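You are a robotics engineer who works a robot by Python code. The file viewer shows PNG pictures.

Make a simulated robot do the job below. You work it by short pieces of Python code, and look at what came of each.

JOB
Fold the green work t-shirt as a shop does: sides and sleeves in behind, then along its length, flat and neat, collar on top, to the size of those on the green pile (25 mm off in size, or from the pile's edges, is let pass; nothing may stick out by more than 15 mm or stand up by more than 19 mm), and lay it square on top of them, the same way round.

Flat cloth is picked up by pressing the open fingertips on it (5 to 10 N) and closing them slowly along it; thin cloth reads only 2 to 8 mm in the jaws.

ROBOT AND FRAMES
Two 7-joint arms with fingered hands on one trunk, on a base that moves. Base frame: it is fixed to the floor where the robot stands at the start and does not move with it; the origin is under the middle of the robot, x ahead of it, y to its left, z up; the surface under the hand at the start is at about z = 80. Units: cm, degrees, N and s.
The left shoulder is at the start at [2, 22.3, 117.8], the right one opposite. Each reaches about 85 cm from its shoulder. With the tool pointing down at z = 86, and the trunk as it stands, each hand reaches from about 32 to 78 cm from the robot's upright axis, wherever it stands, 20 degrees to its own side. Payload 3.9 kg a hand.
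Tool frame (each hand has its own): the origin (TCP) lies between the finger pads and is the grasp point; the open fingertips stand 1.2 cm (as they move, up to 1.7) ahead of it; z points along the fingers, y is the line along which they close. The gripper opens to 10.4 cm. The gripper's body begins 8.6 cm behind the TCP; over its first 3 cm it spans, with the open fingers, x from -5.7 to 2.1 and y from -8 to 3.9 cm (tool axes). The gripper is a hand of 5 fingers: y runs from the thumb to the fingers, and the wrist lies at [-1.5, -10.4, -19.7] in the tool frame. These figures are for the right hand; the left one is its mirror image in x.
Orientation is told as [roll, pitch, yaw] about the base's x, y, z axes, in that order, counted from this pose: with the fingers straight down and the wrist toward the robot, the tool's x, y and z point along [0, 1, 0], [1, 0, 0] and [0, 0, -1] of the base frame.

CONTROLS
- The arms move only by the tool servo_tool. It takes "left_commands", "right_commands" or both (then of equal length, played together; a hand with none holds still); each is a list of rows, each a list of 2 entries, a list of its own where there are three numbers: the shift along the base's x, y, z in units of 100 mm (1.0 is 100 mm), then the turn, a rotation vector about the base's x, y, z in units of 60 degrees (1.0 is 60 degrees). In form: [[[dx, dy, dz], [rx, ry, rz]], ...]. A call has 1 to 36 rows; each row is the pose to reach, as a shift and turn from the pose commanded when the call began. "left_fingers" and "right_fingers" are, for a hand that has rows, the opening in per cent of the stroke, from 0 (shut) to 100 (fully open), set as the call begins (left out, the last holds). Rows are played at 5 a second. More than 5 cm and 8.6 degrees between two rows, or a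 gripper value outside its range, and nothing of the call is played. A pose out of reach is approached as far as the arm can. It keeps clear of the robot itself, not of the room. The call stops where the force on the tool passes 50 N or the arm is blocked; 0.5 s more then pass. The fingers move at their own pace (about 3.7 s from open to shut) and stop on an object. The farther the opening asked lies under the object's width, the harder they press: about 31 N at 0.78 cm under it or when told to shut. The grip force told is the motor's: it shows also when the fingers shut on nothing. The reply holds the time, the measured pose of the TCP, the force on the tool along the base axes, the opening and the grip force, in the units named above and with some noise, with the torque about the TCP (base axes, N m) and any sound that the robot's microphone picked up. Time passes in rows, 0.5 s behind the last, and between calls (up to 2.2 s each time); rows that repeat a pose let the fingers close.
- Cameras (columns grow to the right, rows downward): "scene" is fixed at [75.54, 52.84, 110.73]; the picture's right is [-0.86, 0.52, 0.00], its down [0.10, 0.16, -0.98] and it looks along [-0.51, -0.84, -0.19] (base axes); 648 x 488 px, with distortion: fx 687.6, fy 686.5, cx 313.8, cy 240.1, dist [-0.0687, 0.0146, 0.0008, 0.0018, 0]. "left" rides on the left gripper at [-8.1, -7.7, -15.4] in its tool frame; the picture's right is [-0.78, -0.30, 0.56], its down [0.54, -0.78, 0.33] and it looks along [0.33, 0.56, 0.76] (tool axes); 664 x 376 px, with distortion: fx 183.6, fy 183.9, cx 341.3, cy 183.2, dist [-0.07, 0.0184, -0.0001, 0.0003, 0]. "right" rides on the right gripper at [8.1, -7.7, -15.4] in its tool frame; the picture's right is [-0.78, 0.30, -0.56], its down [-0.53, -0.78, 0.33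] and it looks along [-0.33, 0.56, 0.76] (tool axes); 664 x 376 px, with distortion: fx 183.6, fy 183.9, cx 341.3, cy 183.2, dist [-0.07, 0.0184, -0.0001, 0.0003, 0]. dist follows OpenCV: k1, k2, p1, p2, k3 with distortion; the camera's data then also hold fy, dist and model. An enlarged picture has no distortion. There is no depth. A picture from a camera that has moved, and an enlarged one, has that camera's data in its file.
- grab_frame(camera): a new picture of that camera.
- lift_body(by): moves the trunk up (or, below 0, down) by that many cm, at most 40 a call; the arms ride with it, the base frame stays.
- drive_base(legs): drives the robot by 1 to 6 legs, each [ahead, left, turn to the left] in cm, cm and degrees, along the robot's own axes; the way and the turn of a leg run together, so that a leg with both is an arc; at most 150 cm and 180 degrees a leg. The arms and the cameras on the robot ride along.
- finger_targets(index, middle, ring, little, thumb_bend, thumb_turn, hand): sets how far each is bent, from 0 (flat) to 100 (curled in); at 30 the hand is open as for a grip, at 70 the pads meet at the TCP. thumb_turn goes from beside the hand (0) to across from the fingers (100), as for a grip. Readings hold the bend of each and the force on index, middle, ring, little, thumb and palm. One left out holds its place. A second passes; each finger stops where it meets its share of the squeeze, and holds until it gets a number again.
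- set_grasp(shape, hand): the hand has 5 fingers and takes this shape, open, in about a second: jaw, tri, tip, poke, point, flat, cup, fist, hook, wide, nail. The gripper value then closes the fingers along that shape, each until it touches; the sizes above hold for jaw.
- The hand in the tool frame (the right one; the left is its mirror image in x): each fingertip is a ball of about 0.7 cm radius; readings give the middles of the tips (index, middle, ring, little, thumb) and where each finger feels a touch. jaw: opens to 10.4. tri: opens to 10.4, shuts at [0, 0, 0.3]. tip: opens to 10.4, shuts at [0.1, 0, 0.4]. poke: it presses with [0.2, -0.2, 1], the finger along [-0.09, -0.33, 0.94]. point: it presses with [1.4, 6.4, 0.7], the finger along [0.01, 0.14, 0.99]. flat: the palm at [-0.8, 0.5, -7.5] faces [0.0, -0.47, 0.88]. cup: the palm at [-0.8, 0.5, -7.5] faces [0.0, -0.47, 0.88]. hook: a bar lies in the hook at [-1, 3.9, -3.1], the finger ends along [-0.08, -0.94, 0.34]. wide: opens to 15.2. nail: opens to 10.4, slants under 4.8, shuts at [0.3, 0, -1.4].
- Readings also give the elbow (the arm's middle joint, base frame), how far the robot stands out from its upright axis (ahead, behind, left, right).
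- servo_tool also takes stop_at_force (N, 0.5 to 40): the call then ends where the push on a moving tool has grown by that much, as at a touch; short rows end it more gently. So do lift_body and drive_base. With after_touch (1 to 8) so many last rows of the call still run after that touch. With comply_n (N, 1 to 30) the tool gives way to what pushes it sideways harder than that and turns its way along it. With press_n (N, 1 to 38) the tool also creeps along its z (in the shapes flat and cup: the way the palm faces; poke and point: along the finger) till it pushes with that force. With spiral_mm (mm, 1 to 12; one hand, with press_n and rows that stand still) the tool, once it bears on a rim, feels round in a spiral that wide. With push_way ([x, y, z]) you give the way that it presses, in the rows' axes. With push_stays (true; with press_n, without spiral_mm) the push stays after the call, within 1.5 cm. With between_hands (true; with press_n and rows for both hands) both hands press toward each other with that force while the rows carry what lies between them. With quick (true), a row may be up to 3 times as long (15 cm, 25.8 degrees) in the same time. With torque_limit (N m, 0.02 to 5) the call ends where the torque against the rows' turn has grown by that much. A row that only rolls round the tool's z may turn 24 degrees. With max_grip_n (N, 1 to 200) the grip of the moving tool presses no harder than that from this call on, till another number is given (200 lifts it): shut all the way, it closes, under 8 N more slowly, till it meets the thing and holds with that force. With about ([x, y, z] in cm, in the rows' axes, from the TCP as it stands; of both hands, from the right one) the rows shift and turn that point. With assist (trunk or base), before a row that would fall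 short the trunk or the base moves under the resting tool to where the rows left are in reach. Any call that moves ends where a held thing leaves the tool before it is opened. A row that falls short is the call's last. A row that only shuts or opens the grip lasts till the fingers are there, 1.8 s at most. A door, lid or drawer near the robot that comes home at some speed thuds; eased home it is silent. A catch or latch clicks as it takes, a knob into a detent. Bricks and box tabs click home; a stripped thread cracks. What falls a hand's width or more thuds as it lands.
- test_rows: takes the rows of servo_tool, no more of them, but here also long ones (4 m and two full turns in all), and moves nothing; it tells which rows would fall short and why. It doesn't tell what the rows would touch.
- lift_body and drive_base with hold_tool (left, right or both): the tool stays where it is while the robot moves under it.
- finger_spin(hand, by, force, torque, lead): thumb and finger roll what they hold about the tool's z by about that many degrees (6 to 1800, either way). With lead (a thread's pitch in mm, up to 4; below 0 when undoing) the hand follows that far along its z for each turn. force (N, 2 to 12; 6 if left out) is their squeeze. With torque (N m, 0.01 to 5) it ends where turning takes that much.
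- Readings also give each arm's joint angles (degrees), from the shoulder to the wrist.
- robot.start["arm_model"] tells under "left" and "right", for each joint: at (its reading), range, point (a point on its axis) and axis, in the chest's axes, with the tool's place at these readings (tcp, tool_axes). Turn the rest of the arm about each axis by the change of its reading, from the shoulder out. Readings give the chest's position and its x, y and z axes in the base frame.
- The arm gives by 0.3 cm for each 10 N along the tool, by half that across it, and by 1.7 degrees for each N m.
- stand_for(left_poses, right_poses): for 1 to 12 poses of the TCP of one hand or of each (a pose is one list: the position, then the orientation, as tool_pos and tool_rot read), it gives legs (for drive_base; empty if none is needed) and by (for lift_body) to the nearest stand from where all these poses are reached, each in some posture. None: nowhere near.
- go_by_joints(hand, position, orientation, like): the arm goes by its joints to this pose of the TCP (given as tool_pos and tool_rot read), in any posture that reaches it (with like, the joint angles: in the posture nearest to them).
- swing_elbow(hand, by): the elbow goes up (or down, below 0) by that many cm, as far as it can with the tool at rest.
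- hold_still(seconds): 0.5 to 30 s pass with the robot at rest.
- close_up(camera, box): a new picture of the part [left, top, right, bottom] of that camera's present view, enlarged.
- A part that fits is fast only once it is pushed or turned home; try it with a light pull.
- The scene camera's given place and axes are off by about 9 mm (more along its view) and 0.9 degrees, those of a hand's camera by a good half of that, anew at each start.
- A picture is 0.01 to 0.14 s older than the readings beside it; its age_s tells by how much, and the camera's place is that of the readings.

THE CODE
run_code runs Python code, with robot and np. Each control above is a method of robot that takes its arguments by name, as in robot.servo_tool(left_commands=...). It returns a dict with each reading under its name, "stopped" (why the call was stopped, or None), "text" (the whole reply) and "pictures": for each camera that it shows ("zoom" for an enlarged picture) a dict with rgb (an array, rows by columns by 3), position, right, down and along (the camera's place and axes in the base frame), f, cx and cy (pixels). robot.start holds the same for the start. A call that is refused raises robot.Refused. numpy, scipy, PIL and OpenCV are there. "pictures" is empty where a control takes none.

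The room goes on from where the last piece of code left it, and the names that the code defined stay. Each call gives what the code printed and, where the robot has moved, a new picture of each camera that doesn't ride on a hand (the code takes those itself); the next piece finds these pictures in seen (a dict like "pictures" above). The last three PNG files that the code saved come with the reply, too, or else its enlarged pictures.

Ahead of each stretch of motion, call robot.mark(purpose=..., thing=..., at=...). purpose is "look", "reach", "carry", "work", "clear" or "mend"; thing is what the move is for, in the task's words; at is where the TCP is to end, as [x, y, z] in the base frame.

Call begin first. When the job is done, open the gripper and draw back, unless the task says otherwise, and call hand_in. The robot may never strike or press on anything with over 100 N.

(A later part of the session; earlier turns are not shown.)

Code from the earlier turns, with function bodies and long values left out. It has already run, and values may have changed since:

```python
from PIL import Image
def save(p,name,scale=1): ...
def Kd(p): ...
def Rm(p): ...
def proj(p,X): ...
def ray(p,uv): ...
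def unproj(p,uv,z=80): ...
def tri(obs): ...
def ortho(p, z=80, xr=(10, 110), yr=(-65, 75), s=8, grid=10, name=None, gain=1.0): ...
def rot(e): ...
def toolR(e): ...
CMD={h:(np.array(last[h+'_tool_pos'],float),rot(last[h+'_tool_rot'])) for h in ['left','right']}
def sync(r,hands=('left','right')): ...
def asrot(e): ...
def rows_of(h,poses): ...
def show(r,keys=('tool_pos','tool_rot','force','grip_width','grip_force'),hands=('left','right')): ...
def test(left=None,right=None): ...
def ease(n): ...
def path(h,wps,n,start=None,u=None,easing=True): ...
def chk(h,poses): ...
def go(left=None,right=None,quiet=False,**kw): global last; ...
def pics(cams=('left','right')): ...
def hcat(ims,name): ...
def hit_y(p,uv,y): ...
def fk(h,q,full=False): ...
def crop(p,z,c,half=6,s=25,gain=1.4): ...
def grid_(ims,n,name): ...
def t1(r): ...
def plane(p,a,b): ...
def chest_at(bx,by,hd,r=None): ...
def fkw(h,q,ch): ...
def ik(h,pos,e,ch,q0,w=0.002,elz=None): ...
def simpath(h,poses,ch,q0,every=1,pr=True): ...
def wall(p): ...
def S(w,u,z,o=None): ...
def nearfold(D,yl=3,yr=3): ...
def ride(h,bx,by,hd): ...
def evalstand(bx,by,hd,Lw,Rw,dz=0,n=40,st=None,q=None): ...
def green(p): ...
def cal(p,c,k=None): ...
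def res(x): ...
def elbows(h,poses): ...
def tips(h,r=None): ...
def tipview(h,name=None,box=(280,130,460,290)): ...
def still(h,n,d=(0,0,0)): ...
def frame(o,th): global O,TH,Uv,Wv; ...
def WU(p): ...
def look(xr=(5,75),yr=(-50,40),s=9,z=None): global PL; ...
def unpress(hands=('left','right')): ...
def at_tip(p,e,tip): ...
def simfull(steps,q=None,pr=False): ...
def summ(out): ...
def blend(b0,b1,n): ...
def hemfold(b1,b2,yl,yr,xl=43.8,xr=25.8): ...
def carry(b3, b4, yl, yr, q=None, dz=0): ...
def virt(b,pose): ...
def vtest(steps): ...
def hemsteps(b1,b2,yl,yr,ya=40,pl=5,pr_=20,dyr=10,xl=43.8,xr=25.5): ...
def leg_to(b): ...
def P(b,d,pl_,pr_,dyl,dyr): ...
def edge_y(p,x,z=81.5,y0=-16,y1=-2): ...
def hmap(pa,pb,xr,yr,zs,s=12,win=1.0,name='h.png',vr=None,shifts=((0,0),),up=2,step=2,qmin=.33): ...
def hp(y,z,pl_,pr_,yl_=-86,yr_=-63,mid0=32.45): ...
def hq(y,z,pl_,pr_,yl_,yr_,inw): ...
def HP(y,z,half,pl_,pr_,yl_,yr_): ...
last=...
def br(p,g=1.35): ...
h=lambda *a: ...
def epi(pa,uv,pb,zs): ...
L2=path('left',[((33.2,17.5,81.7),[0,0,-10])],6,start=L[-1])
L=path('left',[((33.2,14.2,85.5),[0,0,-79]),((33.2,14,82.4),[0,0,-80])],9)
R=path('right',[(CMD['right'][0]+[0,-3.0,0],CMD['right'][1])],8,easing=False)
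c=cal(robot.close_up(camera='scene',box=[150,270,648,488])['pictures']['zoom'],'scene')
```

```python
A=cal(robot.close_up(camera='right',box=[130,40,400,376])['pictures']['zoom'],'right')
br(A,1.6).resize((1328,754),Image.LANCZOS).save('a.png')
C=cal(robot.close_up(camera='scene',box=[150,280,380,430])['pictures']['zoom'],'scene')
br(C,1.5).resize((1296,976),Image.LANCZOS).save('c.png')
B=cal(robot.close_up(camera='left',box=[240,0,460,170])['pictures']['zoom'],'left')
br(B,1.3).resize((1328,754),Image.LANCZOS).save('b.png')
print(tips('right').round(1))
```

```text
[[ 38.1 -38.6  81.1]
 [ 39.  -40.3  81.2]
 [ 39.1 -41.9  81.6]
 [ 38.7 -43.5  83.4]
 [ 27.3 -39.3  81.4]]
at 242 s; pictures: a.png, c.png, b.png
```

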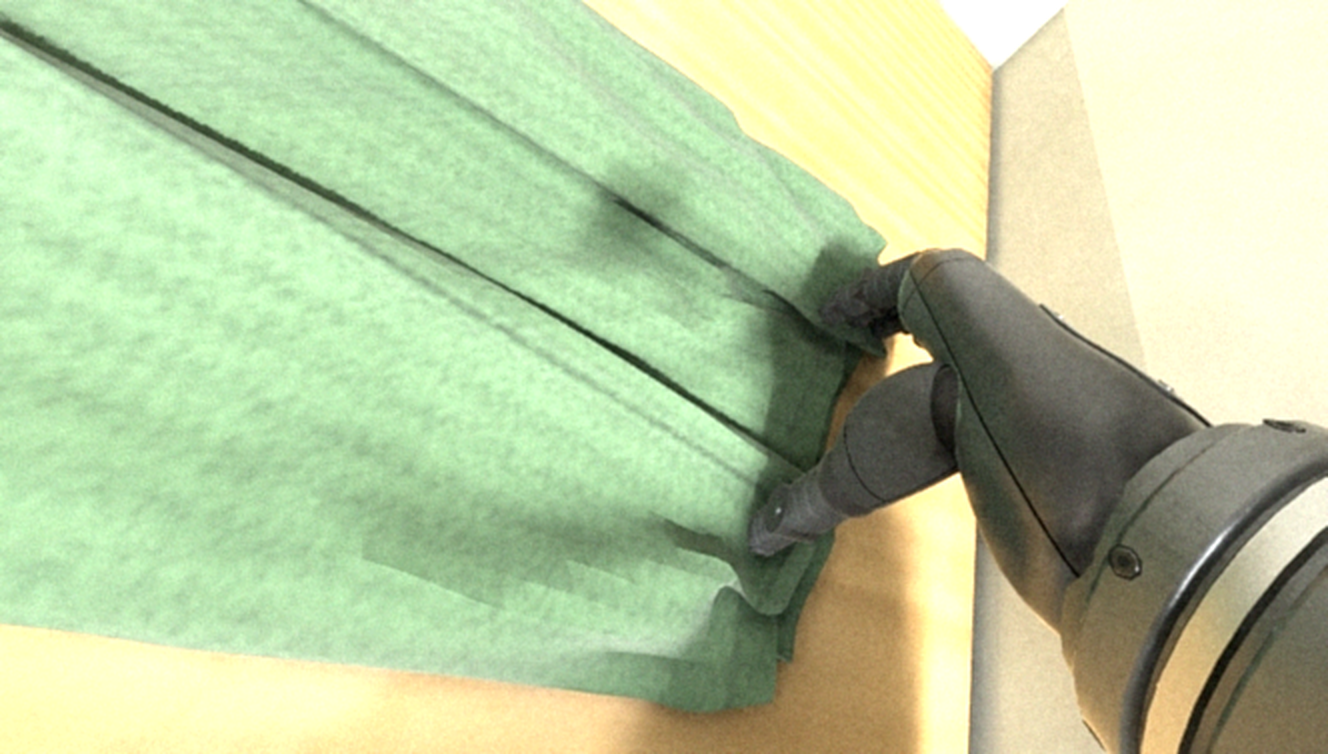

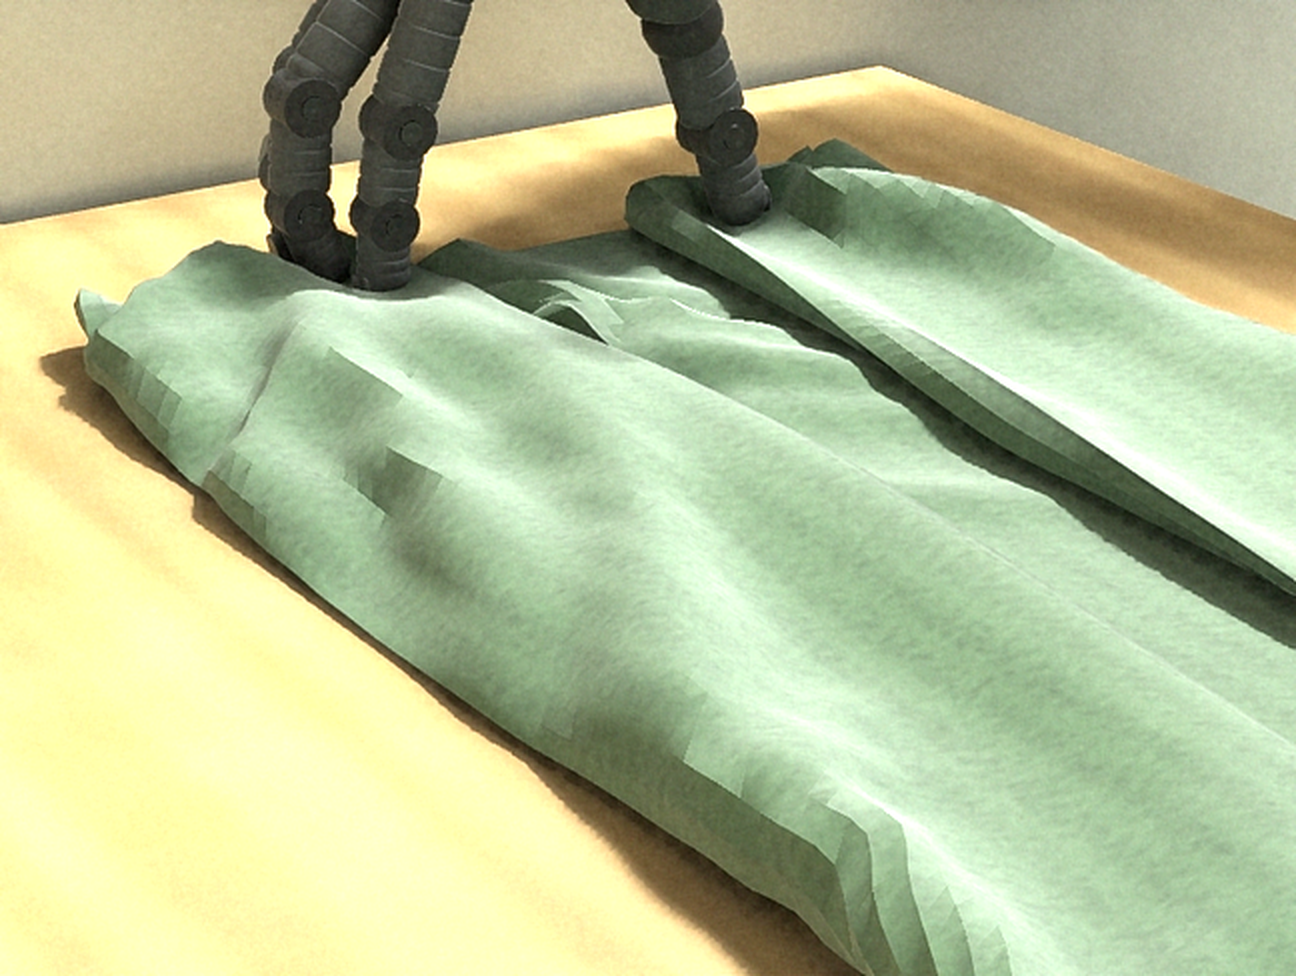

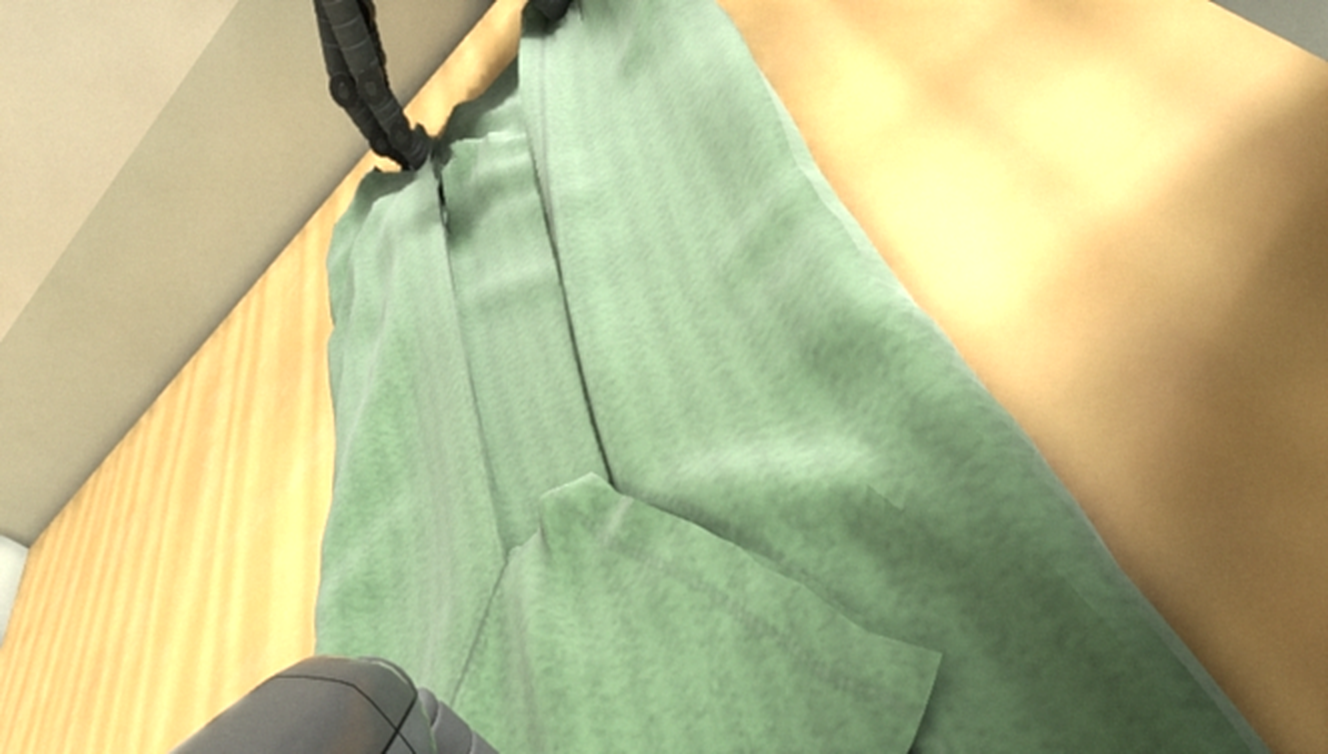

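```python
robot.mark(purpose='mend',thing='hem of the t-shirt',at=[33.5,-37.5,87])
R=path('right',[((33.1,-39.2,84.5),[0,0,0]),((33.5,-37.5,87.5),[0,0,-15])],7)
elbows('right',R)
r=go(right=R)
A=cal(robot.close_up(camera='right',box=[170,90,400,376])['pictures']['zoom'],'right')
br(A,1.7).resize((1328,754),Image.LANCZOS).save('a.png')
C=cal(robot.close_up(camera='scene',box=[150,280,380,430])['pictures']['zoom'],'scene')
br(C,1.5).resize((1296,976),Image.LANCZOS).save('c.png')
p=cal(pics(('right',))['right'],'right');ortho(p,z=80.8,xr=(16,52),yr=(-48,-10),s=20,grid=2,gain=1.7,name='o.png')
```

```text
right err 0.00 min wall 11.0 min elbow z 119.4 end elbow [ -2.1 -46.3 120.8] q [  95.   32. -119.   96.   53.  -40.   66.]
t 245.5 stopped None
  left {'tool_pos': [33.21, 13.99, 81.63], 'tool_rot': [-0.1, 0.5, -79.9], 'force': [0.3, 0.6, 4.6], 'grip_width': 0.0, 'grip_force': 31.0}
  right {'tool_pos': [33.42, -37.58, 87.46], 'tool_rot': [0.1, 0.3, -15.4], 'force': [-0.1, -0.4, 0.1], 'grip_width': 10.41, 'grip_force': 0.1}
at 249 s; pictures: scene, a.png, c.png, o.png
```

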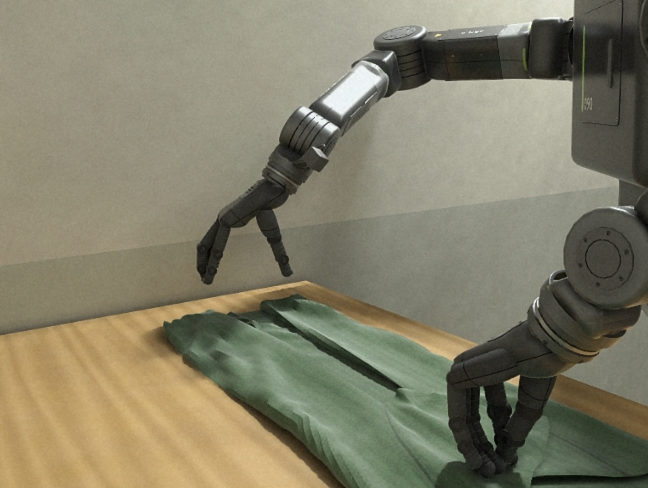

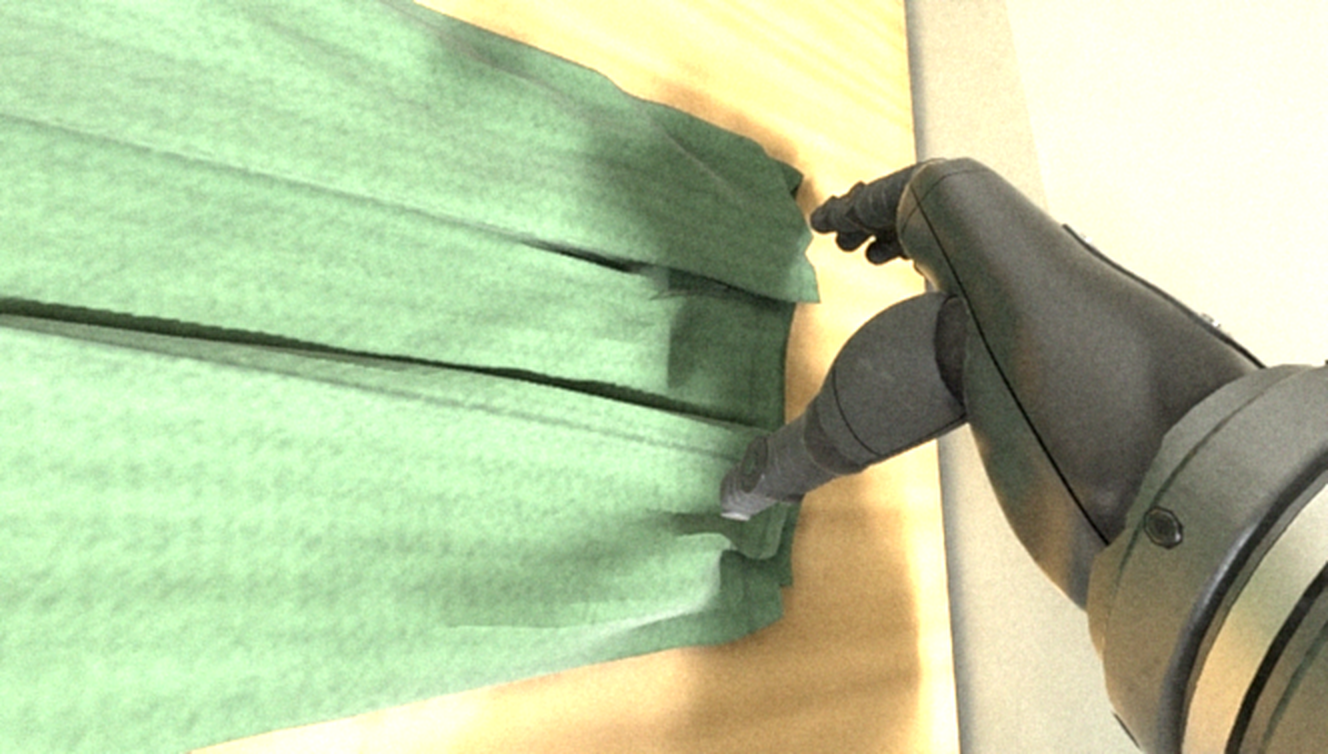

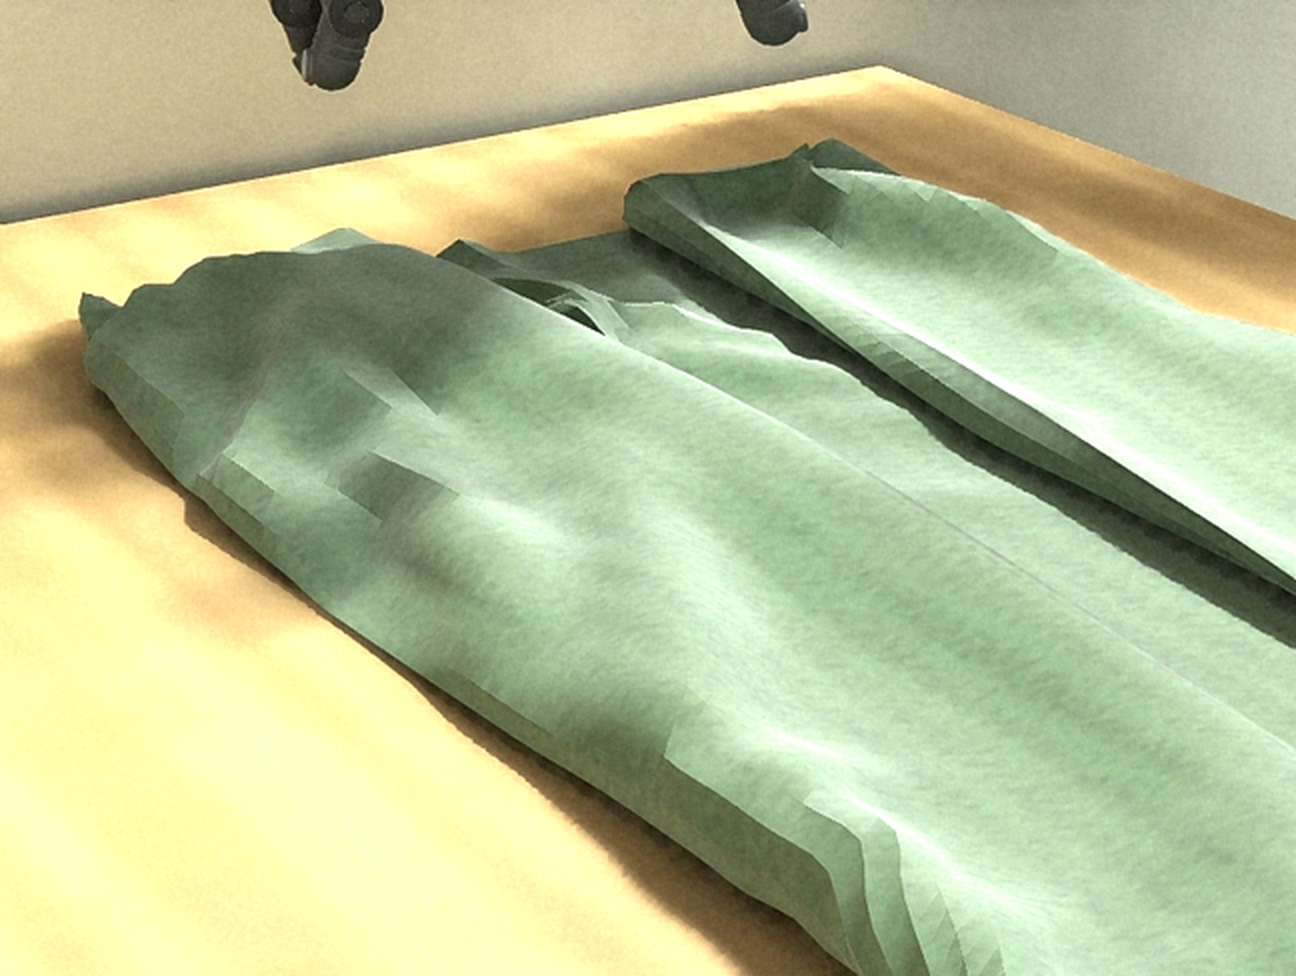

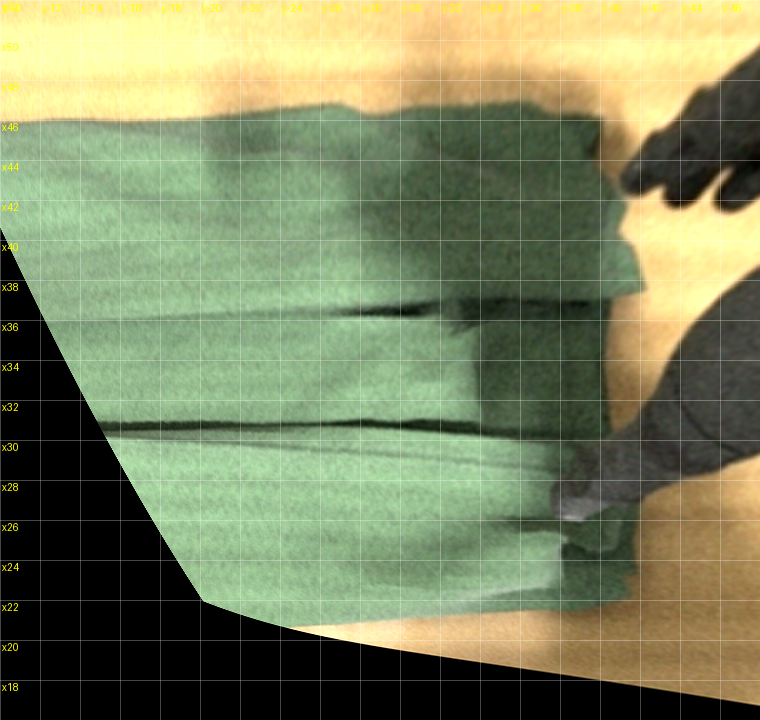

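```python
robot.mark(purpose='mend',thing='hem of the t-shirt',at=[34.6,-40.6,81.3])
R=path('right',[((34.6,-38,85.5),[0,0,-42]),((34.8,-38.2,82.0),[0,0,-50])],11)
elbows('right',R)
r=go(right=R,right_fingers=0,quiet=True)
r=go(right=still('right',5),press_n=4)
unpress(('right',))
R=path('right',[(CMD['right'][0]+[-0.2,-2.6,0],CMD['right'][1])],7,easing=False)
r=go(right=R)
A=cal(robot.close_up(camera='right',box=[170,90,400,376])['pictures']['zoom'],'right')
br(A,1.7).save('a.png')
C=cal(robot.close_up(camera='scene',box=[150,280,380,430])['pictures']['zoom'],'scene')
br(C,1.5).resize((1296,976),Image.LANCZOS).save('c.png')
p=cal(pics(('right',))['right'],'right');ortho(p,z=80.8,xr=(16,52),yr=(-48,-10),s=16,grid=2,gain=1.7,name='o.png')
```

```text
right err 0.00 min wall 11.0 min elbow z 114.9 end elbow [  2.6 -43.4 114.9] q [  84.   23. -112.   87.   42.  -65.   99.]
t 253.7 stopped None
  left {'tool_pos': [33.2, 14.02, 81.64], 'tool_rot': [-0.1, 0.5, -79.9], 'force': [0.5, -0.2, 4.3], 'grip_width': 0.0, 'grip_force': 30.8}
  right {'tool_pos': [34.73, -38.24, 81.45], 'tool_rot': [0.1, 0.5, -50.0], 'force': [-1.1, 0.9, 6.6], 'grip_width': 0.0, 'grip_force': 0.0}
t 255.9 stopped None
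  left {'tool_pos': [33.21, 14.01, 81.64], 'tool_rot': [-0.1, 0.5, -79.9], 'force': [0.4, 0.0, 4.3], 'grip_width': 0.0, 'grip_force': 31.3}
  right {'tool_pos': [34.62, -40.8, 81.34], 'tool_rot': [0.1, 0.4, -49.9], 'force': [-0.6, 1.7, 4.5], 'grip_width': 0.0, 'grip_force': 31.4}
at 258 s; pictures: scene, a.png, c.png, o.png
```

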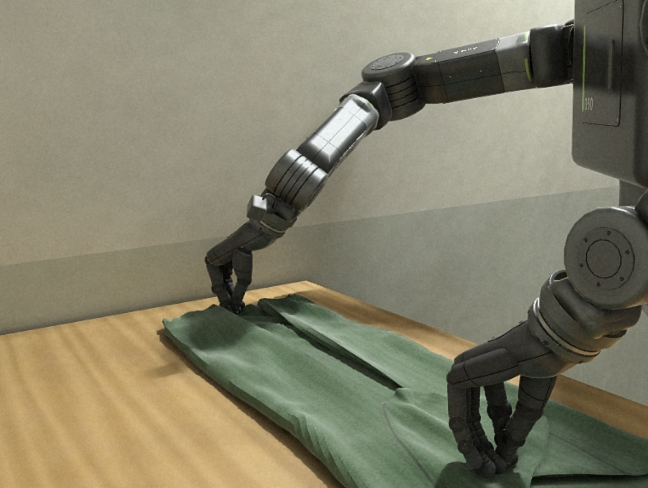

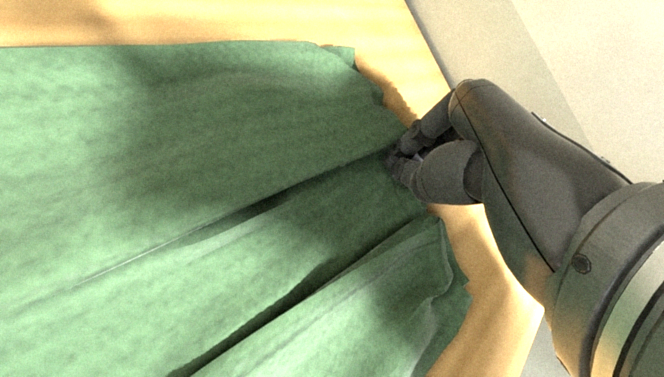

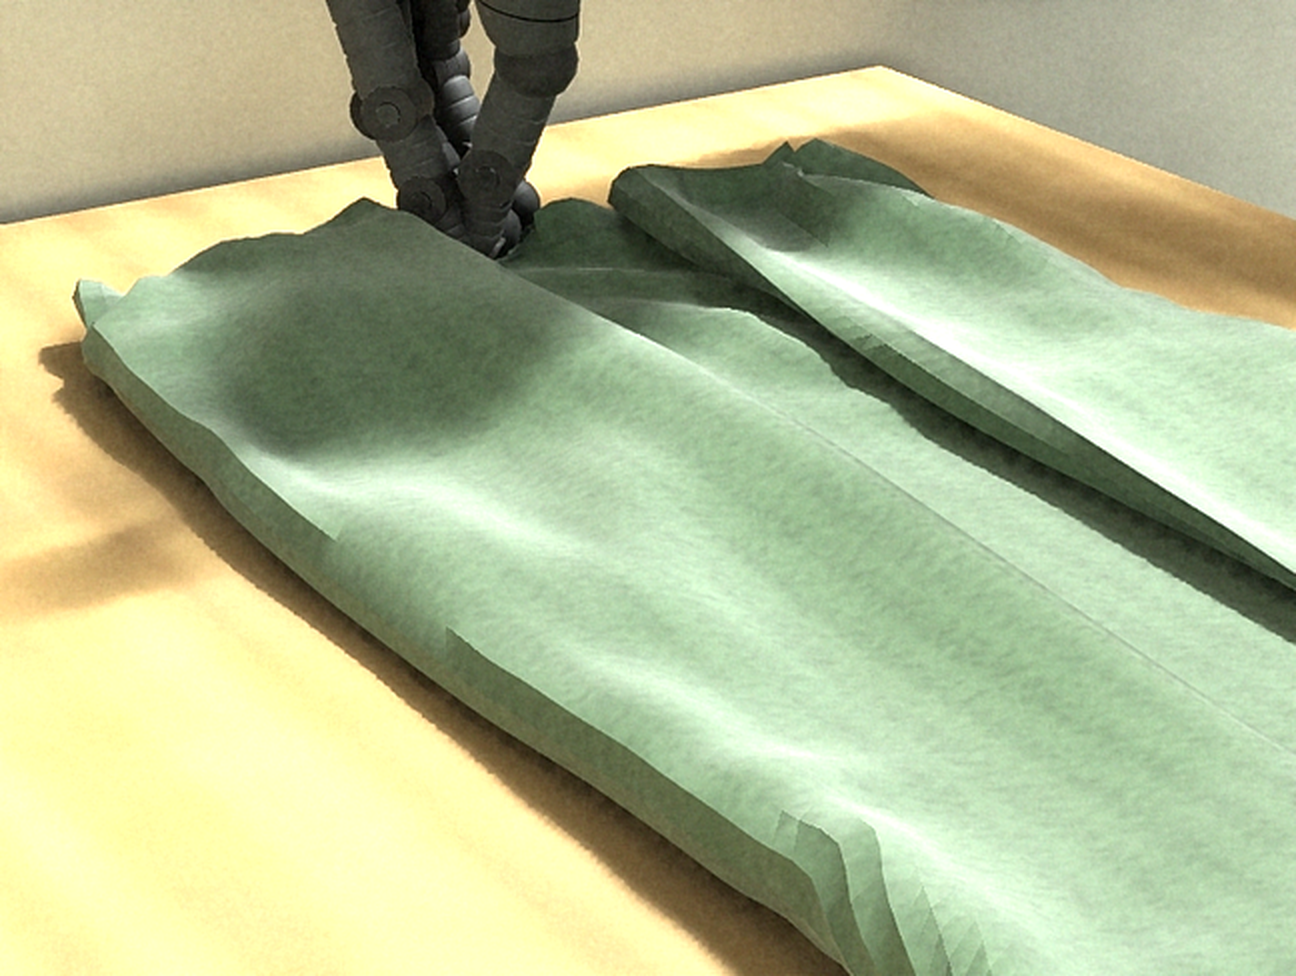

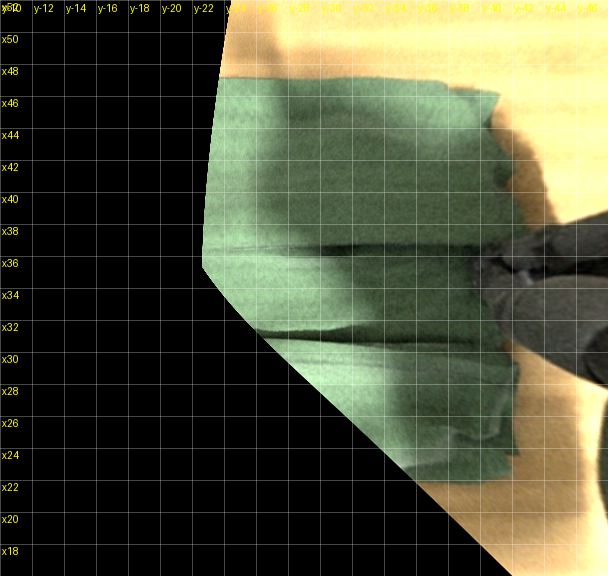

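```python
def HQ(y,z,pl_,pr_,yl_=-90,yr_=-65,half=8.3):
    m=34.3+(y+38)*(-0.008)
    return (np.array([m+half,y+0.2,z]),[0,pl_,yl_]),(np.array([m-half,y-0.2,z]),[0,pr_,yr_])
gl,gr=HQ(-38,85.5,0,0)
L=path('left',[((33.5,13.5,85.5),[0,0,-80]),((38,0,91),[0,0,-83]),((42.6,-28,91),[0,0,-89]),gl],22)
R=path('right',[((34.6,-40.8,84.5),[0,0,-50]),((27.5,-39,86.5),[0,0,-62]),gr],22,u=[0,.18,.6,1])
print(test(left=L,right=R)['text'][:300])
o=elbows('right',R);o=elbows('left',L)
b1=tuple(last['robot x, y, heading']);b2=(-13,10.5,4)
def steps(b1,b2):
    st=[(b1,)+HQ(-38,85.5,0,0),(b1,)+HQ(-38,81.5,0,0),(b1,)+HQ(-36,87,0,2),(b1,)+HQ(-27,96,0,6),(b1,)+HQ(-14,102,0,12),(b1,)+HQ(-3,101.5,0,14)]
    st+=[(b,)+HQ(-3,101.5,0,14) for b in blend(b1,b2,3)]
    st+=[(b2,)+HQ(6,93,0,10),(b2,)+HQ(12,87,0,6),(b2,)+HQ(16,83.5,0,5),(b2,)+HQ(26,82.5,0,5)]
    return st
st=steps(b1,b2);o,q=simfull(st);print(summ(o))
for s,x in zip(st,o):print(np.round(s[0]),s[1][0],[ (round(x[h]['err'],1),x[h]['q'].round().astype(int).tolist()) for h in x],round(wall(x['right']['pts'][3]),1))
print(vtest(st))
```

```text
every row is in reach
left fingertips at the last pose, as now bent (base frame): [[41.9, -37.7, 85.3], [43.8, -37.7, 85.2], [45.3, -37.7, 85.6], [46.9, -37.8, 86.8], [42.8, -38.0, 85.4]]
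right fingertips at the last pose, as now bent (base frame): [[26.8, -38.2, 85.1], [24.9, -38.5, 85.2], [23.5, -
right err 0.00 min wall 11.1 min elbow z 115.0 end elbow [ -2.1 -46.2 116.9] q [  87.   32. -112.  107.   43.  -82.  116.]
left err 0.00 min wall 56.7 min elbow z 110.1 end elbow [ 37.    1.7 110.1] q [ 74.   5. -84.  49.  83. -46. -14.]
 l err 0.0 marg [80, 7, 59, 23, 55, 42, 92] r err 0.0 marg [70, 2, 33, 23, 79, 5, 10] wall 11.2 elz 108
[ -3.   2. -37.] [ 42.6 -37.8  85.5] [(0.0, [75, 6, -87, 49, 85, -44, -14]), (0.0, [87, 33, -112, 107, 43, -82, 116])] 11.2
[ -3.   2. -37.] [ 42.6 -37.8  81.5] [(0.0, [71, 3, -87, 43, 86, -41, -19]), (0.0, [83, 31, -114, 103, 39, -79, 118])] 11.8
[ -3.   2. -37.] [ 42.584 -35.8    87.   ] [(0.0, [77, 11, -88, 58, 83, -45, -9]), (0.0, [88, 32, -110, 109, 47, -84, 116])] 11.4
[ -3.   2. -37.] [ 42.512 -26.8    96.   ] [(0.0, [84, 30, -86, 86, 82, -53, 3]), (0.0, [96, 24, -100, 116, 63, -97, 121])] 13.4
[ -3.   2. -37.] [ 42.408 -13.8   102.   ] [(0.0, [88, 53, -82, 109, 88, -59, 3]), (0.0, [100, 6, -90, 113, 80, -105, 133])] 19.7
[ -3.   2. -37.] [ 42.32  -2.8  101.5 ] [(0.0, [86, 73, -81, 120, 95, -58, -7]), (0.0, [99, -11, -89, 105, 84, -107, 143])] 28.0
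[ -7.   5. -23.] [ 42.32  -2.8  101.5 ] [(0.0, [87, 46, -82, 99, 98, -60, -17]), (0.0, [98, 4, -90, 109, 84, -108, 145])] 27.6
[-10.   8. -10.] [ 42.32  -2.8  101.5 ] [(0.0, [88, 19, -81, 72, 102, -64, -31]), (0.0, [98, 20, -91, 114, 85, -109, 148])] 27.4
[-13.  10.   4.] [ 42.32  -2.8  101.5 ] [(0.0, [90, -16, -77, 25, 107, -73, -57]), (0.0, [99, 40, -91, 121, 85, -110, 148])] 27.2
[-13.  10.   4.] [42.248  6.2   93.   ] [(0.0, [80, 2, -79, 46, 105, -67, -57]), (0.0, [90, 20, -98, 111, 76, -108, 159])] 37.3
[-13.  10.   4.] [42.2 12.2 87. ] [(0.0, [74, 9, -79, 48, 105, -65, -64]), (0.0, [84, 6, -103, 97, 71, -107, 162])] 45.2
[-13.  10.   4.] [42.168 16.2   83.5  ] [(0.0, [71, 12, -79, 47, 106, -65, -71]), (0.0, [80, -2, -106, 86, 69, -105, 161])] 49.9
[-13.  10.   4.] [42.088 26.2   82.5  ] [(0.0, [69, 21, -77, 47, 109, -70, -80]), (0.0, [76, -21, -106, 61, 69, -103, 154])] 60.2
every row is in reach
at 262 s; pictures: scene
```

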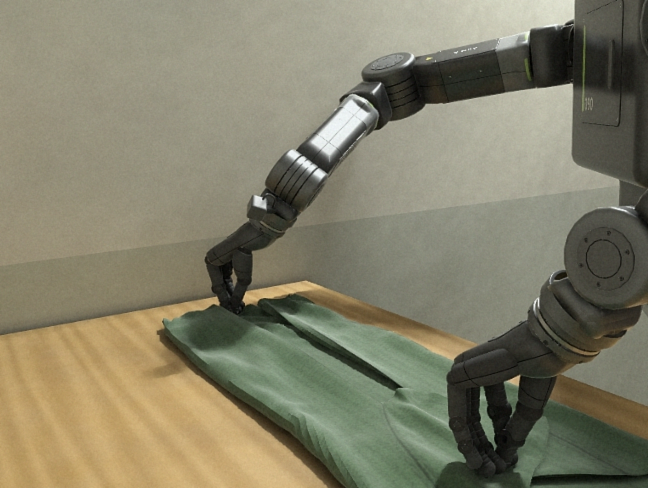

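```python
robot.mark(purpose='reach',thing='hem of the t-shirt',at=[42.6,-37.8,81.6])
r=go(left=L,right=R,left_fingers=34,right_fingers=34)
hcat([tipview('left',box=(200,110,400,290)),tipview('right',box=(280,130,460,300))],'a.png')
PL=pics();PL={c:cal(PL[c],c) for c in PL}
hcat([ortho(PL[c],z=81,xr=(17,51),yr=(-47,-25),s=22,grid=2,gain=1.7) for c in PL],'o.png')
C=cal(robot.close_up(camera='scene',box=[130,270,500,488])['pictures']['zoom'],'scene')
br(C,1.4).resize((1100,828),Image.LANCZOS).save('c.png')
print(tips('left').round(1),tips('right').round(1))
```

```text
t 268.2 stopped None
  left {'tool_pos': [42.69, -37.74, 85.56], 'tool_rot': [-0.1, 0.4, -90.1], 'force': [-0.1, 0.0, -0.2], 'grip_width': 3.57, 'grip_force': 0.0}
  right {'tool_pos': [25.99, -38.22, 85.52], 'tool_rot': [0.1, 0.2, -65.2], 'force': [-0.2, -0.2, -0.2], 'grip_width': 3.45, 'grip_force': 0.0}
[[ 42.1 -40.1  85.1]
 [ 43.8 -40.2  85.1]
 [ 45.3 -40.2  85.5]
 [ 47.  -40.5  86.7]
 [ 42.7 -35.2  85.3]] [[ 27.5 -40.2  85.1]
 [ 26.  -40.8  85.1]
 [ 24.5 -41.6  85.5]
 [ 23.2 -42.5  86.7]
 [ 24.9 -35.8  85.2]]
at 268 s; pictures: scene, a.png, o.png, c.png
```

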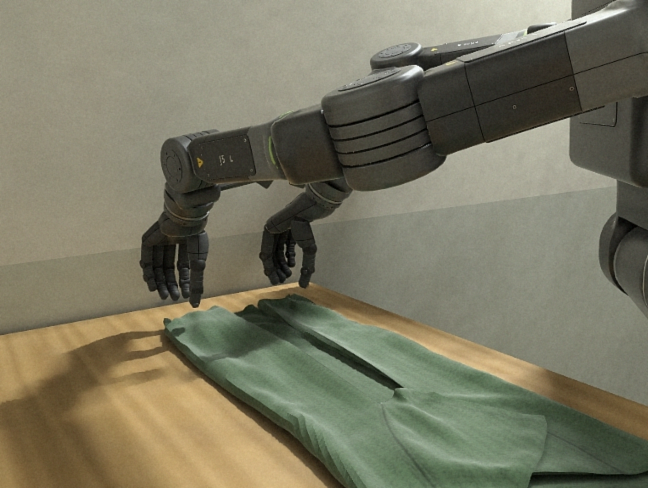

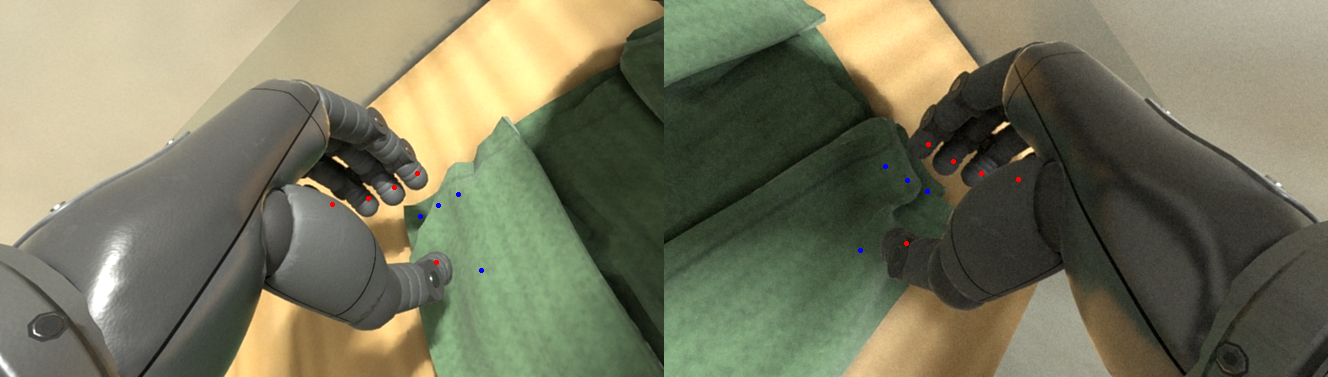

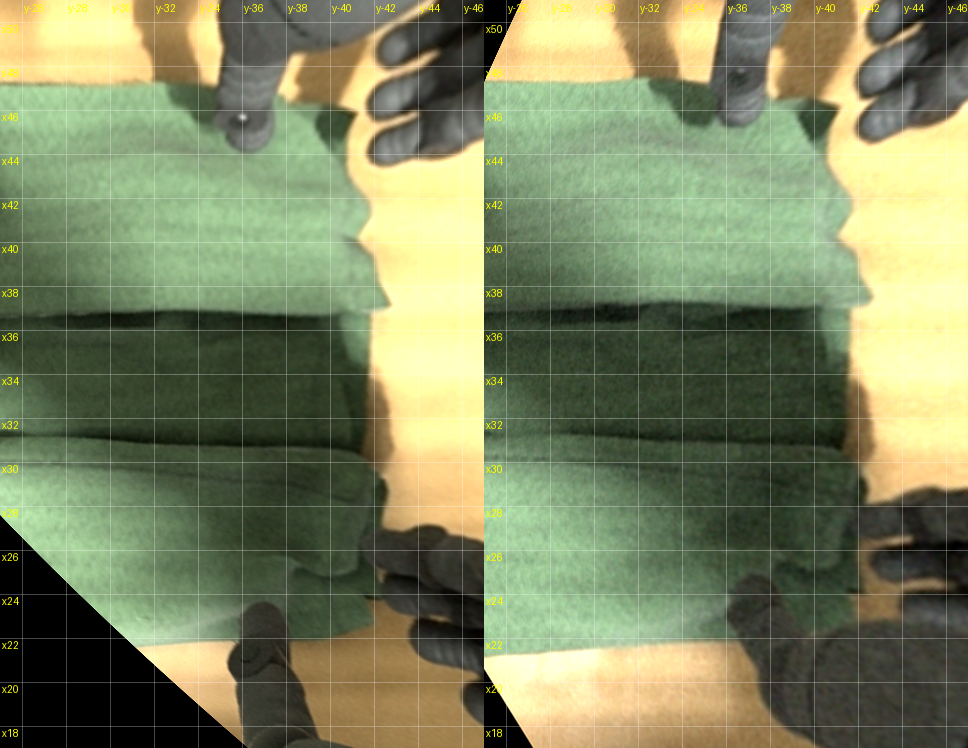

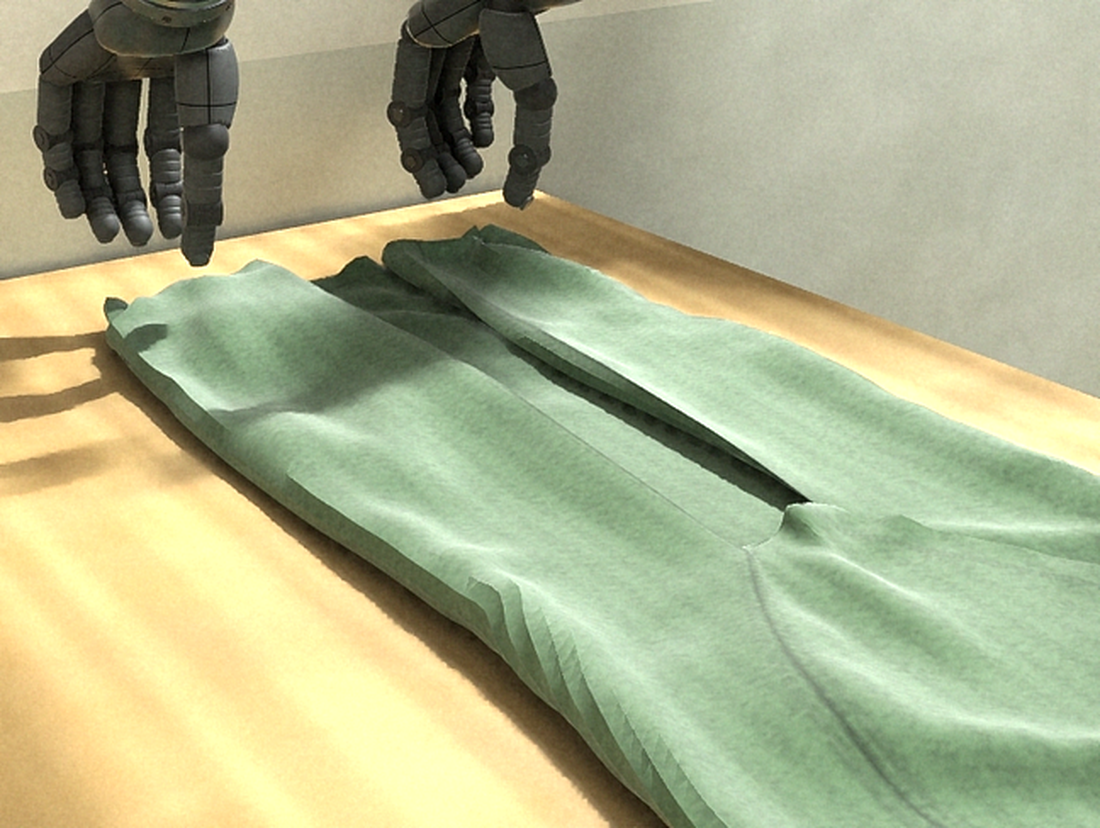

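```python
L=path('left',[((42.3,-37.15,82.1),[0,0,-90])],5)
R=path('right',[((26.1,-37.6,82.1),[0,0,-65])],5)
r=go(left=L,right=R,quiet=True)
r=go(left=still('left',6),right=still('right',6),press_n=7.5)
print(tips('left').round(1),tips('right').round(1))
hcat([tipview('left',box=(200,110,400,290)),tipview('right',box=(280,130,460,300))],'a.png')
```

```text
t 271.4 stopped None
  left {'tool_pos': [42.41, -37.1, 81.62], 'tool_rot': [0.0, 0.2, -90.1], 'force': [-0.4, 0.6, 8.1], 'grip_width': 3.33, 'grip_force': 0.1}
  right {'tool_pos': [26.15, -37.64, 81.57], 'tool_rot': [0.1, -0.3, -65.2], 'force': [-0.9, -0.4, 7.9], 'grip_width': 3.57, 'grip_force': 0.2}
[[ 41.8 -39.5  81.1]
 [ 43.5 -39.5  81.2]
 [ 45.  -39.6  81.6]
 [ 46.7 -39.9  82.8]
 [ 42.4 -34.5  81.3]] [[ 27.8 -39.6  81.1]
 [ 26.2 -40.3  81.3]
 [ 24.7 -41.   81.6]
 [ 23.3 -41.9  82.8]
 [ 25.1 -35.2  81.2]]
at 271 s; pictures: scene, a.png
```

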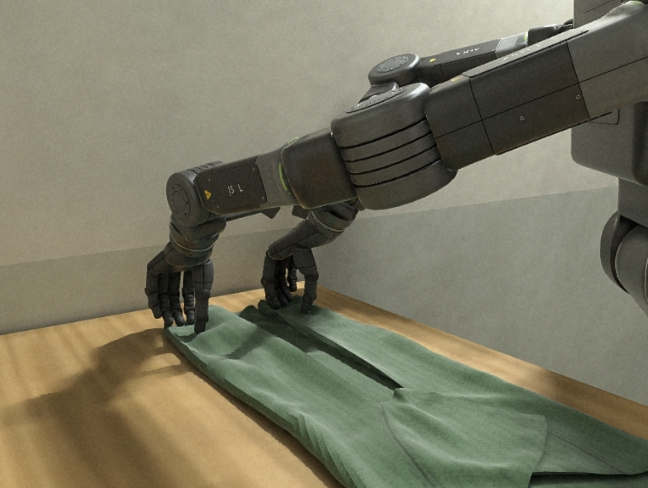

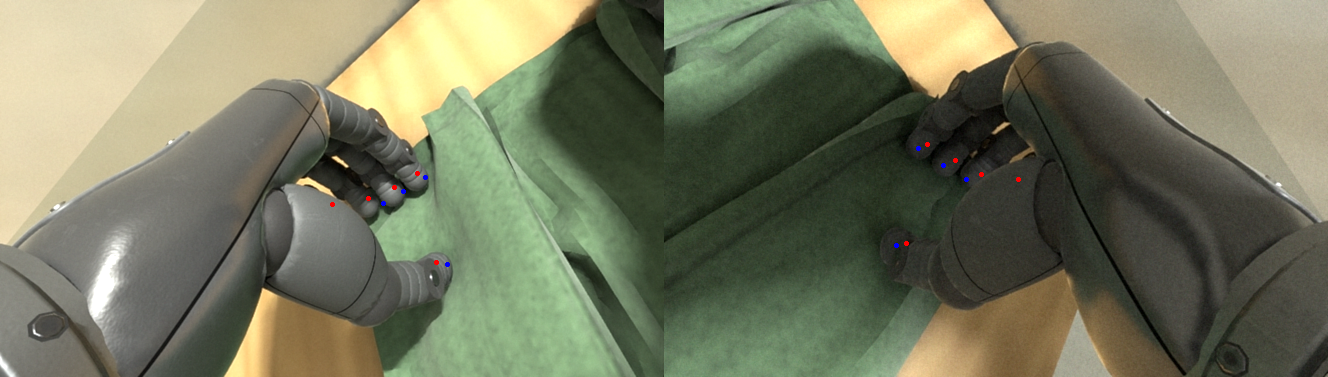

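```python
S0=cal(robot.close_up(camera='scene',box=[380,370,648,488])['pictures']['zoom'],'scene')
r=go(left=still('left',8),right=still('right',8),left_fingers=0,right_fingers=0,press_n=7.5)
robot.mark(purpose='work',thing='hem half of the t-shirt (fold along its length)',at=[42.3,16.2,83.6])
def HQ(y,z,pl_,pr_,yl_=-90,yr_=-65,half=8.2):
    m=34.25+(y+37.4)*(-0.008)
    return (np.array([m+half,y+0.25,z]),[0,pl_,yl_]),(np.array([m-half,y-0.25,z]),[0,pr_,yr_])
a=HQ(-36.6,84,0,0.5,half=8.25);b=HQ(-34.5,88,0,2,half=8.5)
r=go(left=path('left',[a[0],b[0]],7),right=path('right',[a[1],b[1]],7))
hcat([tipview('left',box=(230,110,500,330)),tipview('right',box=(200,110,460,330))],'a.png')
S1=cal(robot.close_up(camera='scene',box=[380,370,648,488])['pictures']['zoom'],'scene')
hcat([ortho(s_,z=81,xr=(18,50),yr=(-5,28),s=18,grid=2,gain=1.4) for s_ in (S0,S1)],'o.png')
C=cal(robot.close_up(camera='scene',box=[130,230,430,450])['pictures']['zoom'],'scene')
br(C,1.4).resize((1100,828),Image.LANCZOS).save('c.png')
```

```text
t 275.0 stopped None
  left {'tool_pos': [42.37, -37.14, 81.56], 'tool_rot': [-0.1, 0.1, -90.1], 'force': [-1.5, -0.1, 7.7], 'grip_width': 0.0, 'grip_force': 30.8}
  right {'tool_pos': [26.15, -37.55, 81.59], 'tool_rot': [0.2, -0.1, -65.1], 'force': [-0.5, 0.1, 6.2], 'grip_width': 0.0, 'grip_force': 30.8}
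t 277.5 stopped None
  left {'tool_pos': [42.75, -34.14, 87.5], 'tool_rot': [-0.1, 0.4, -90.1], 'force': [-0.1, 0.0, -0.6], 'grip_width': 0.0, 'grip_force': 30.5}
  right {'tool_pos': [25.7, -34.85, 87.61], 'tool_rot': [-0.3, 2.1, -65.1], 'force': [-0.1, -0.5, -0.1], 'grip_width': 0.0, 'grip_force': 31.3}
at 278 s; pictures: scene, a.png, o.png, c.png
```

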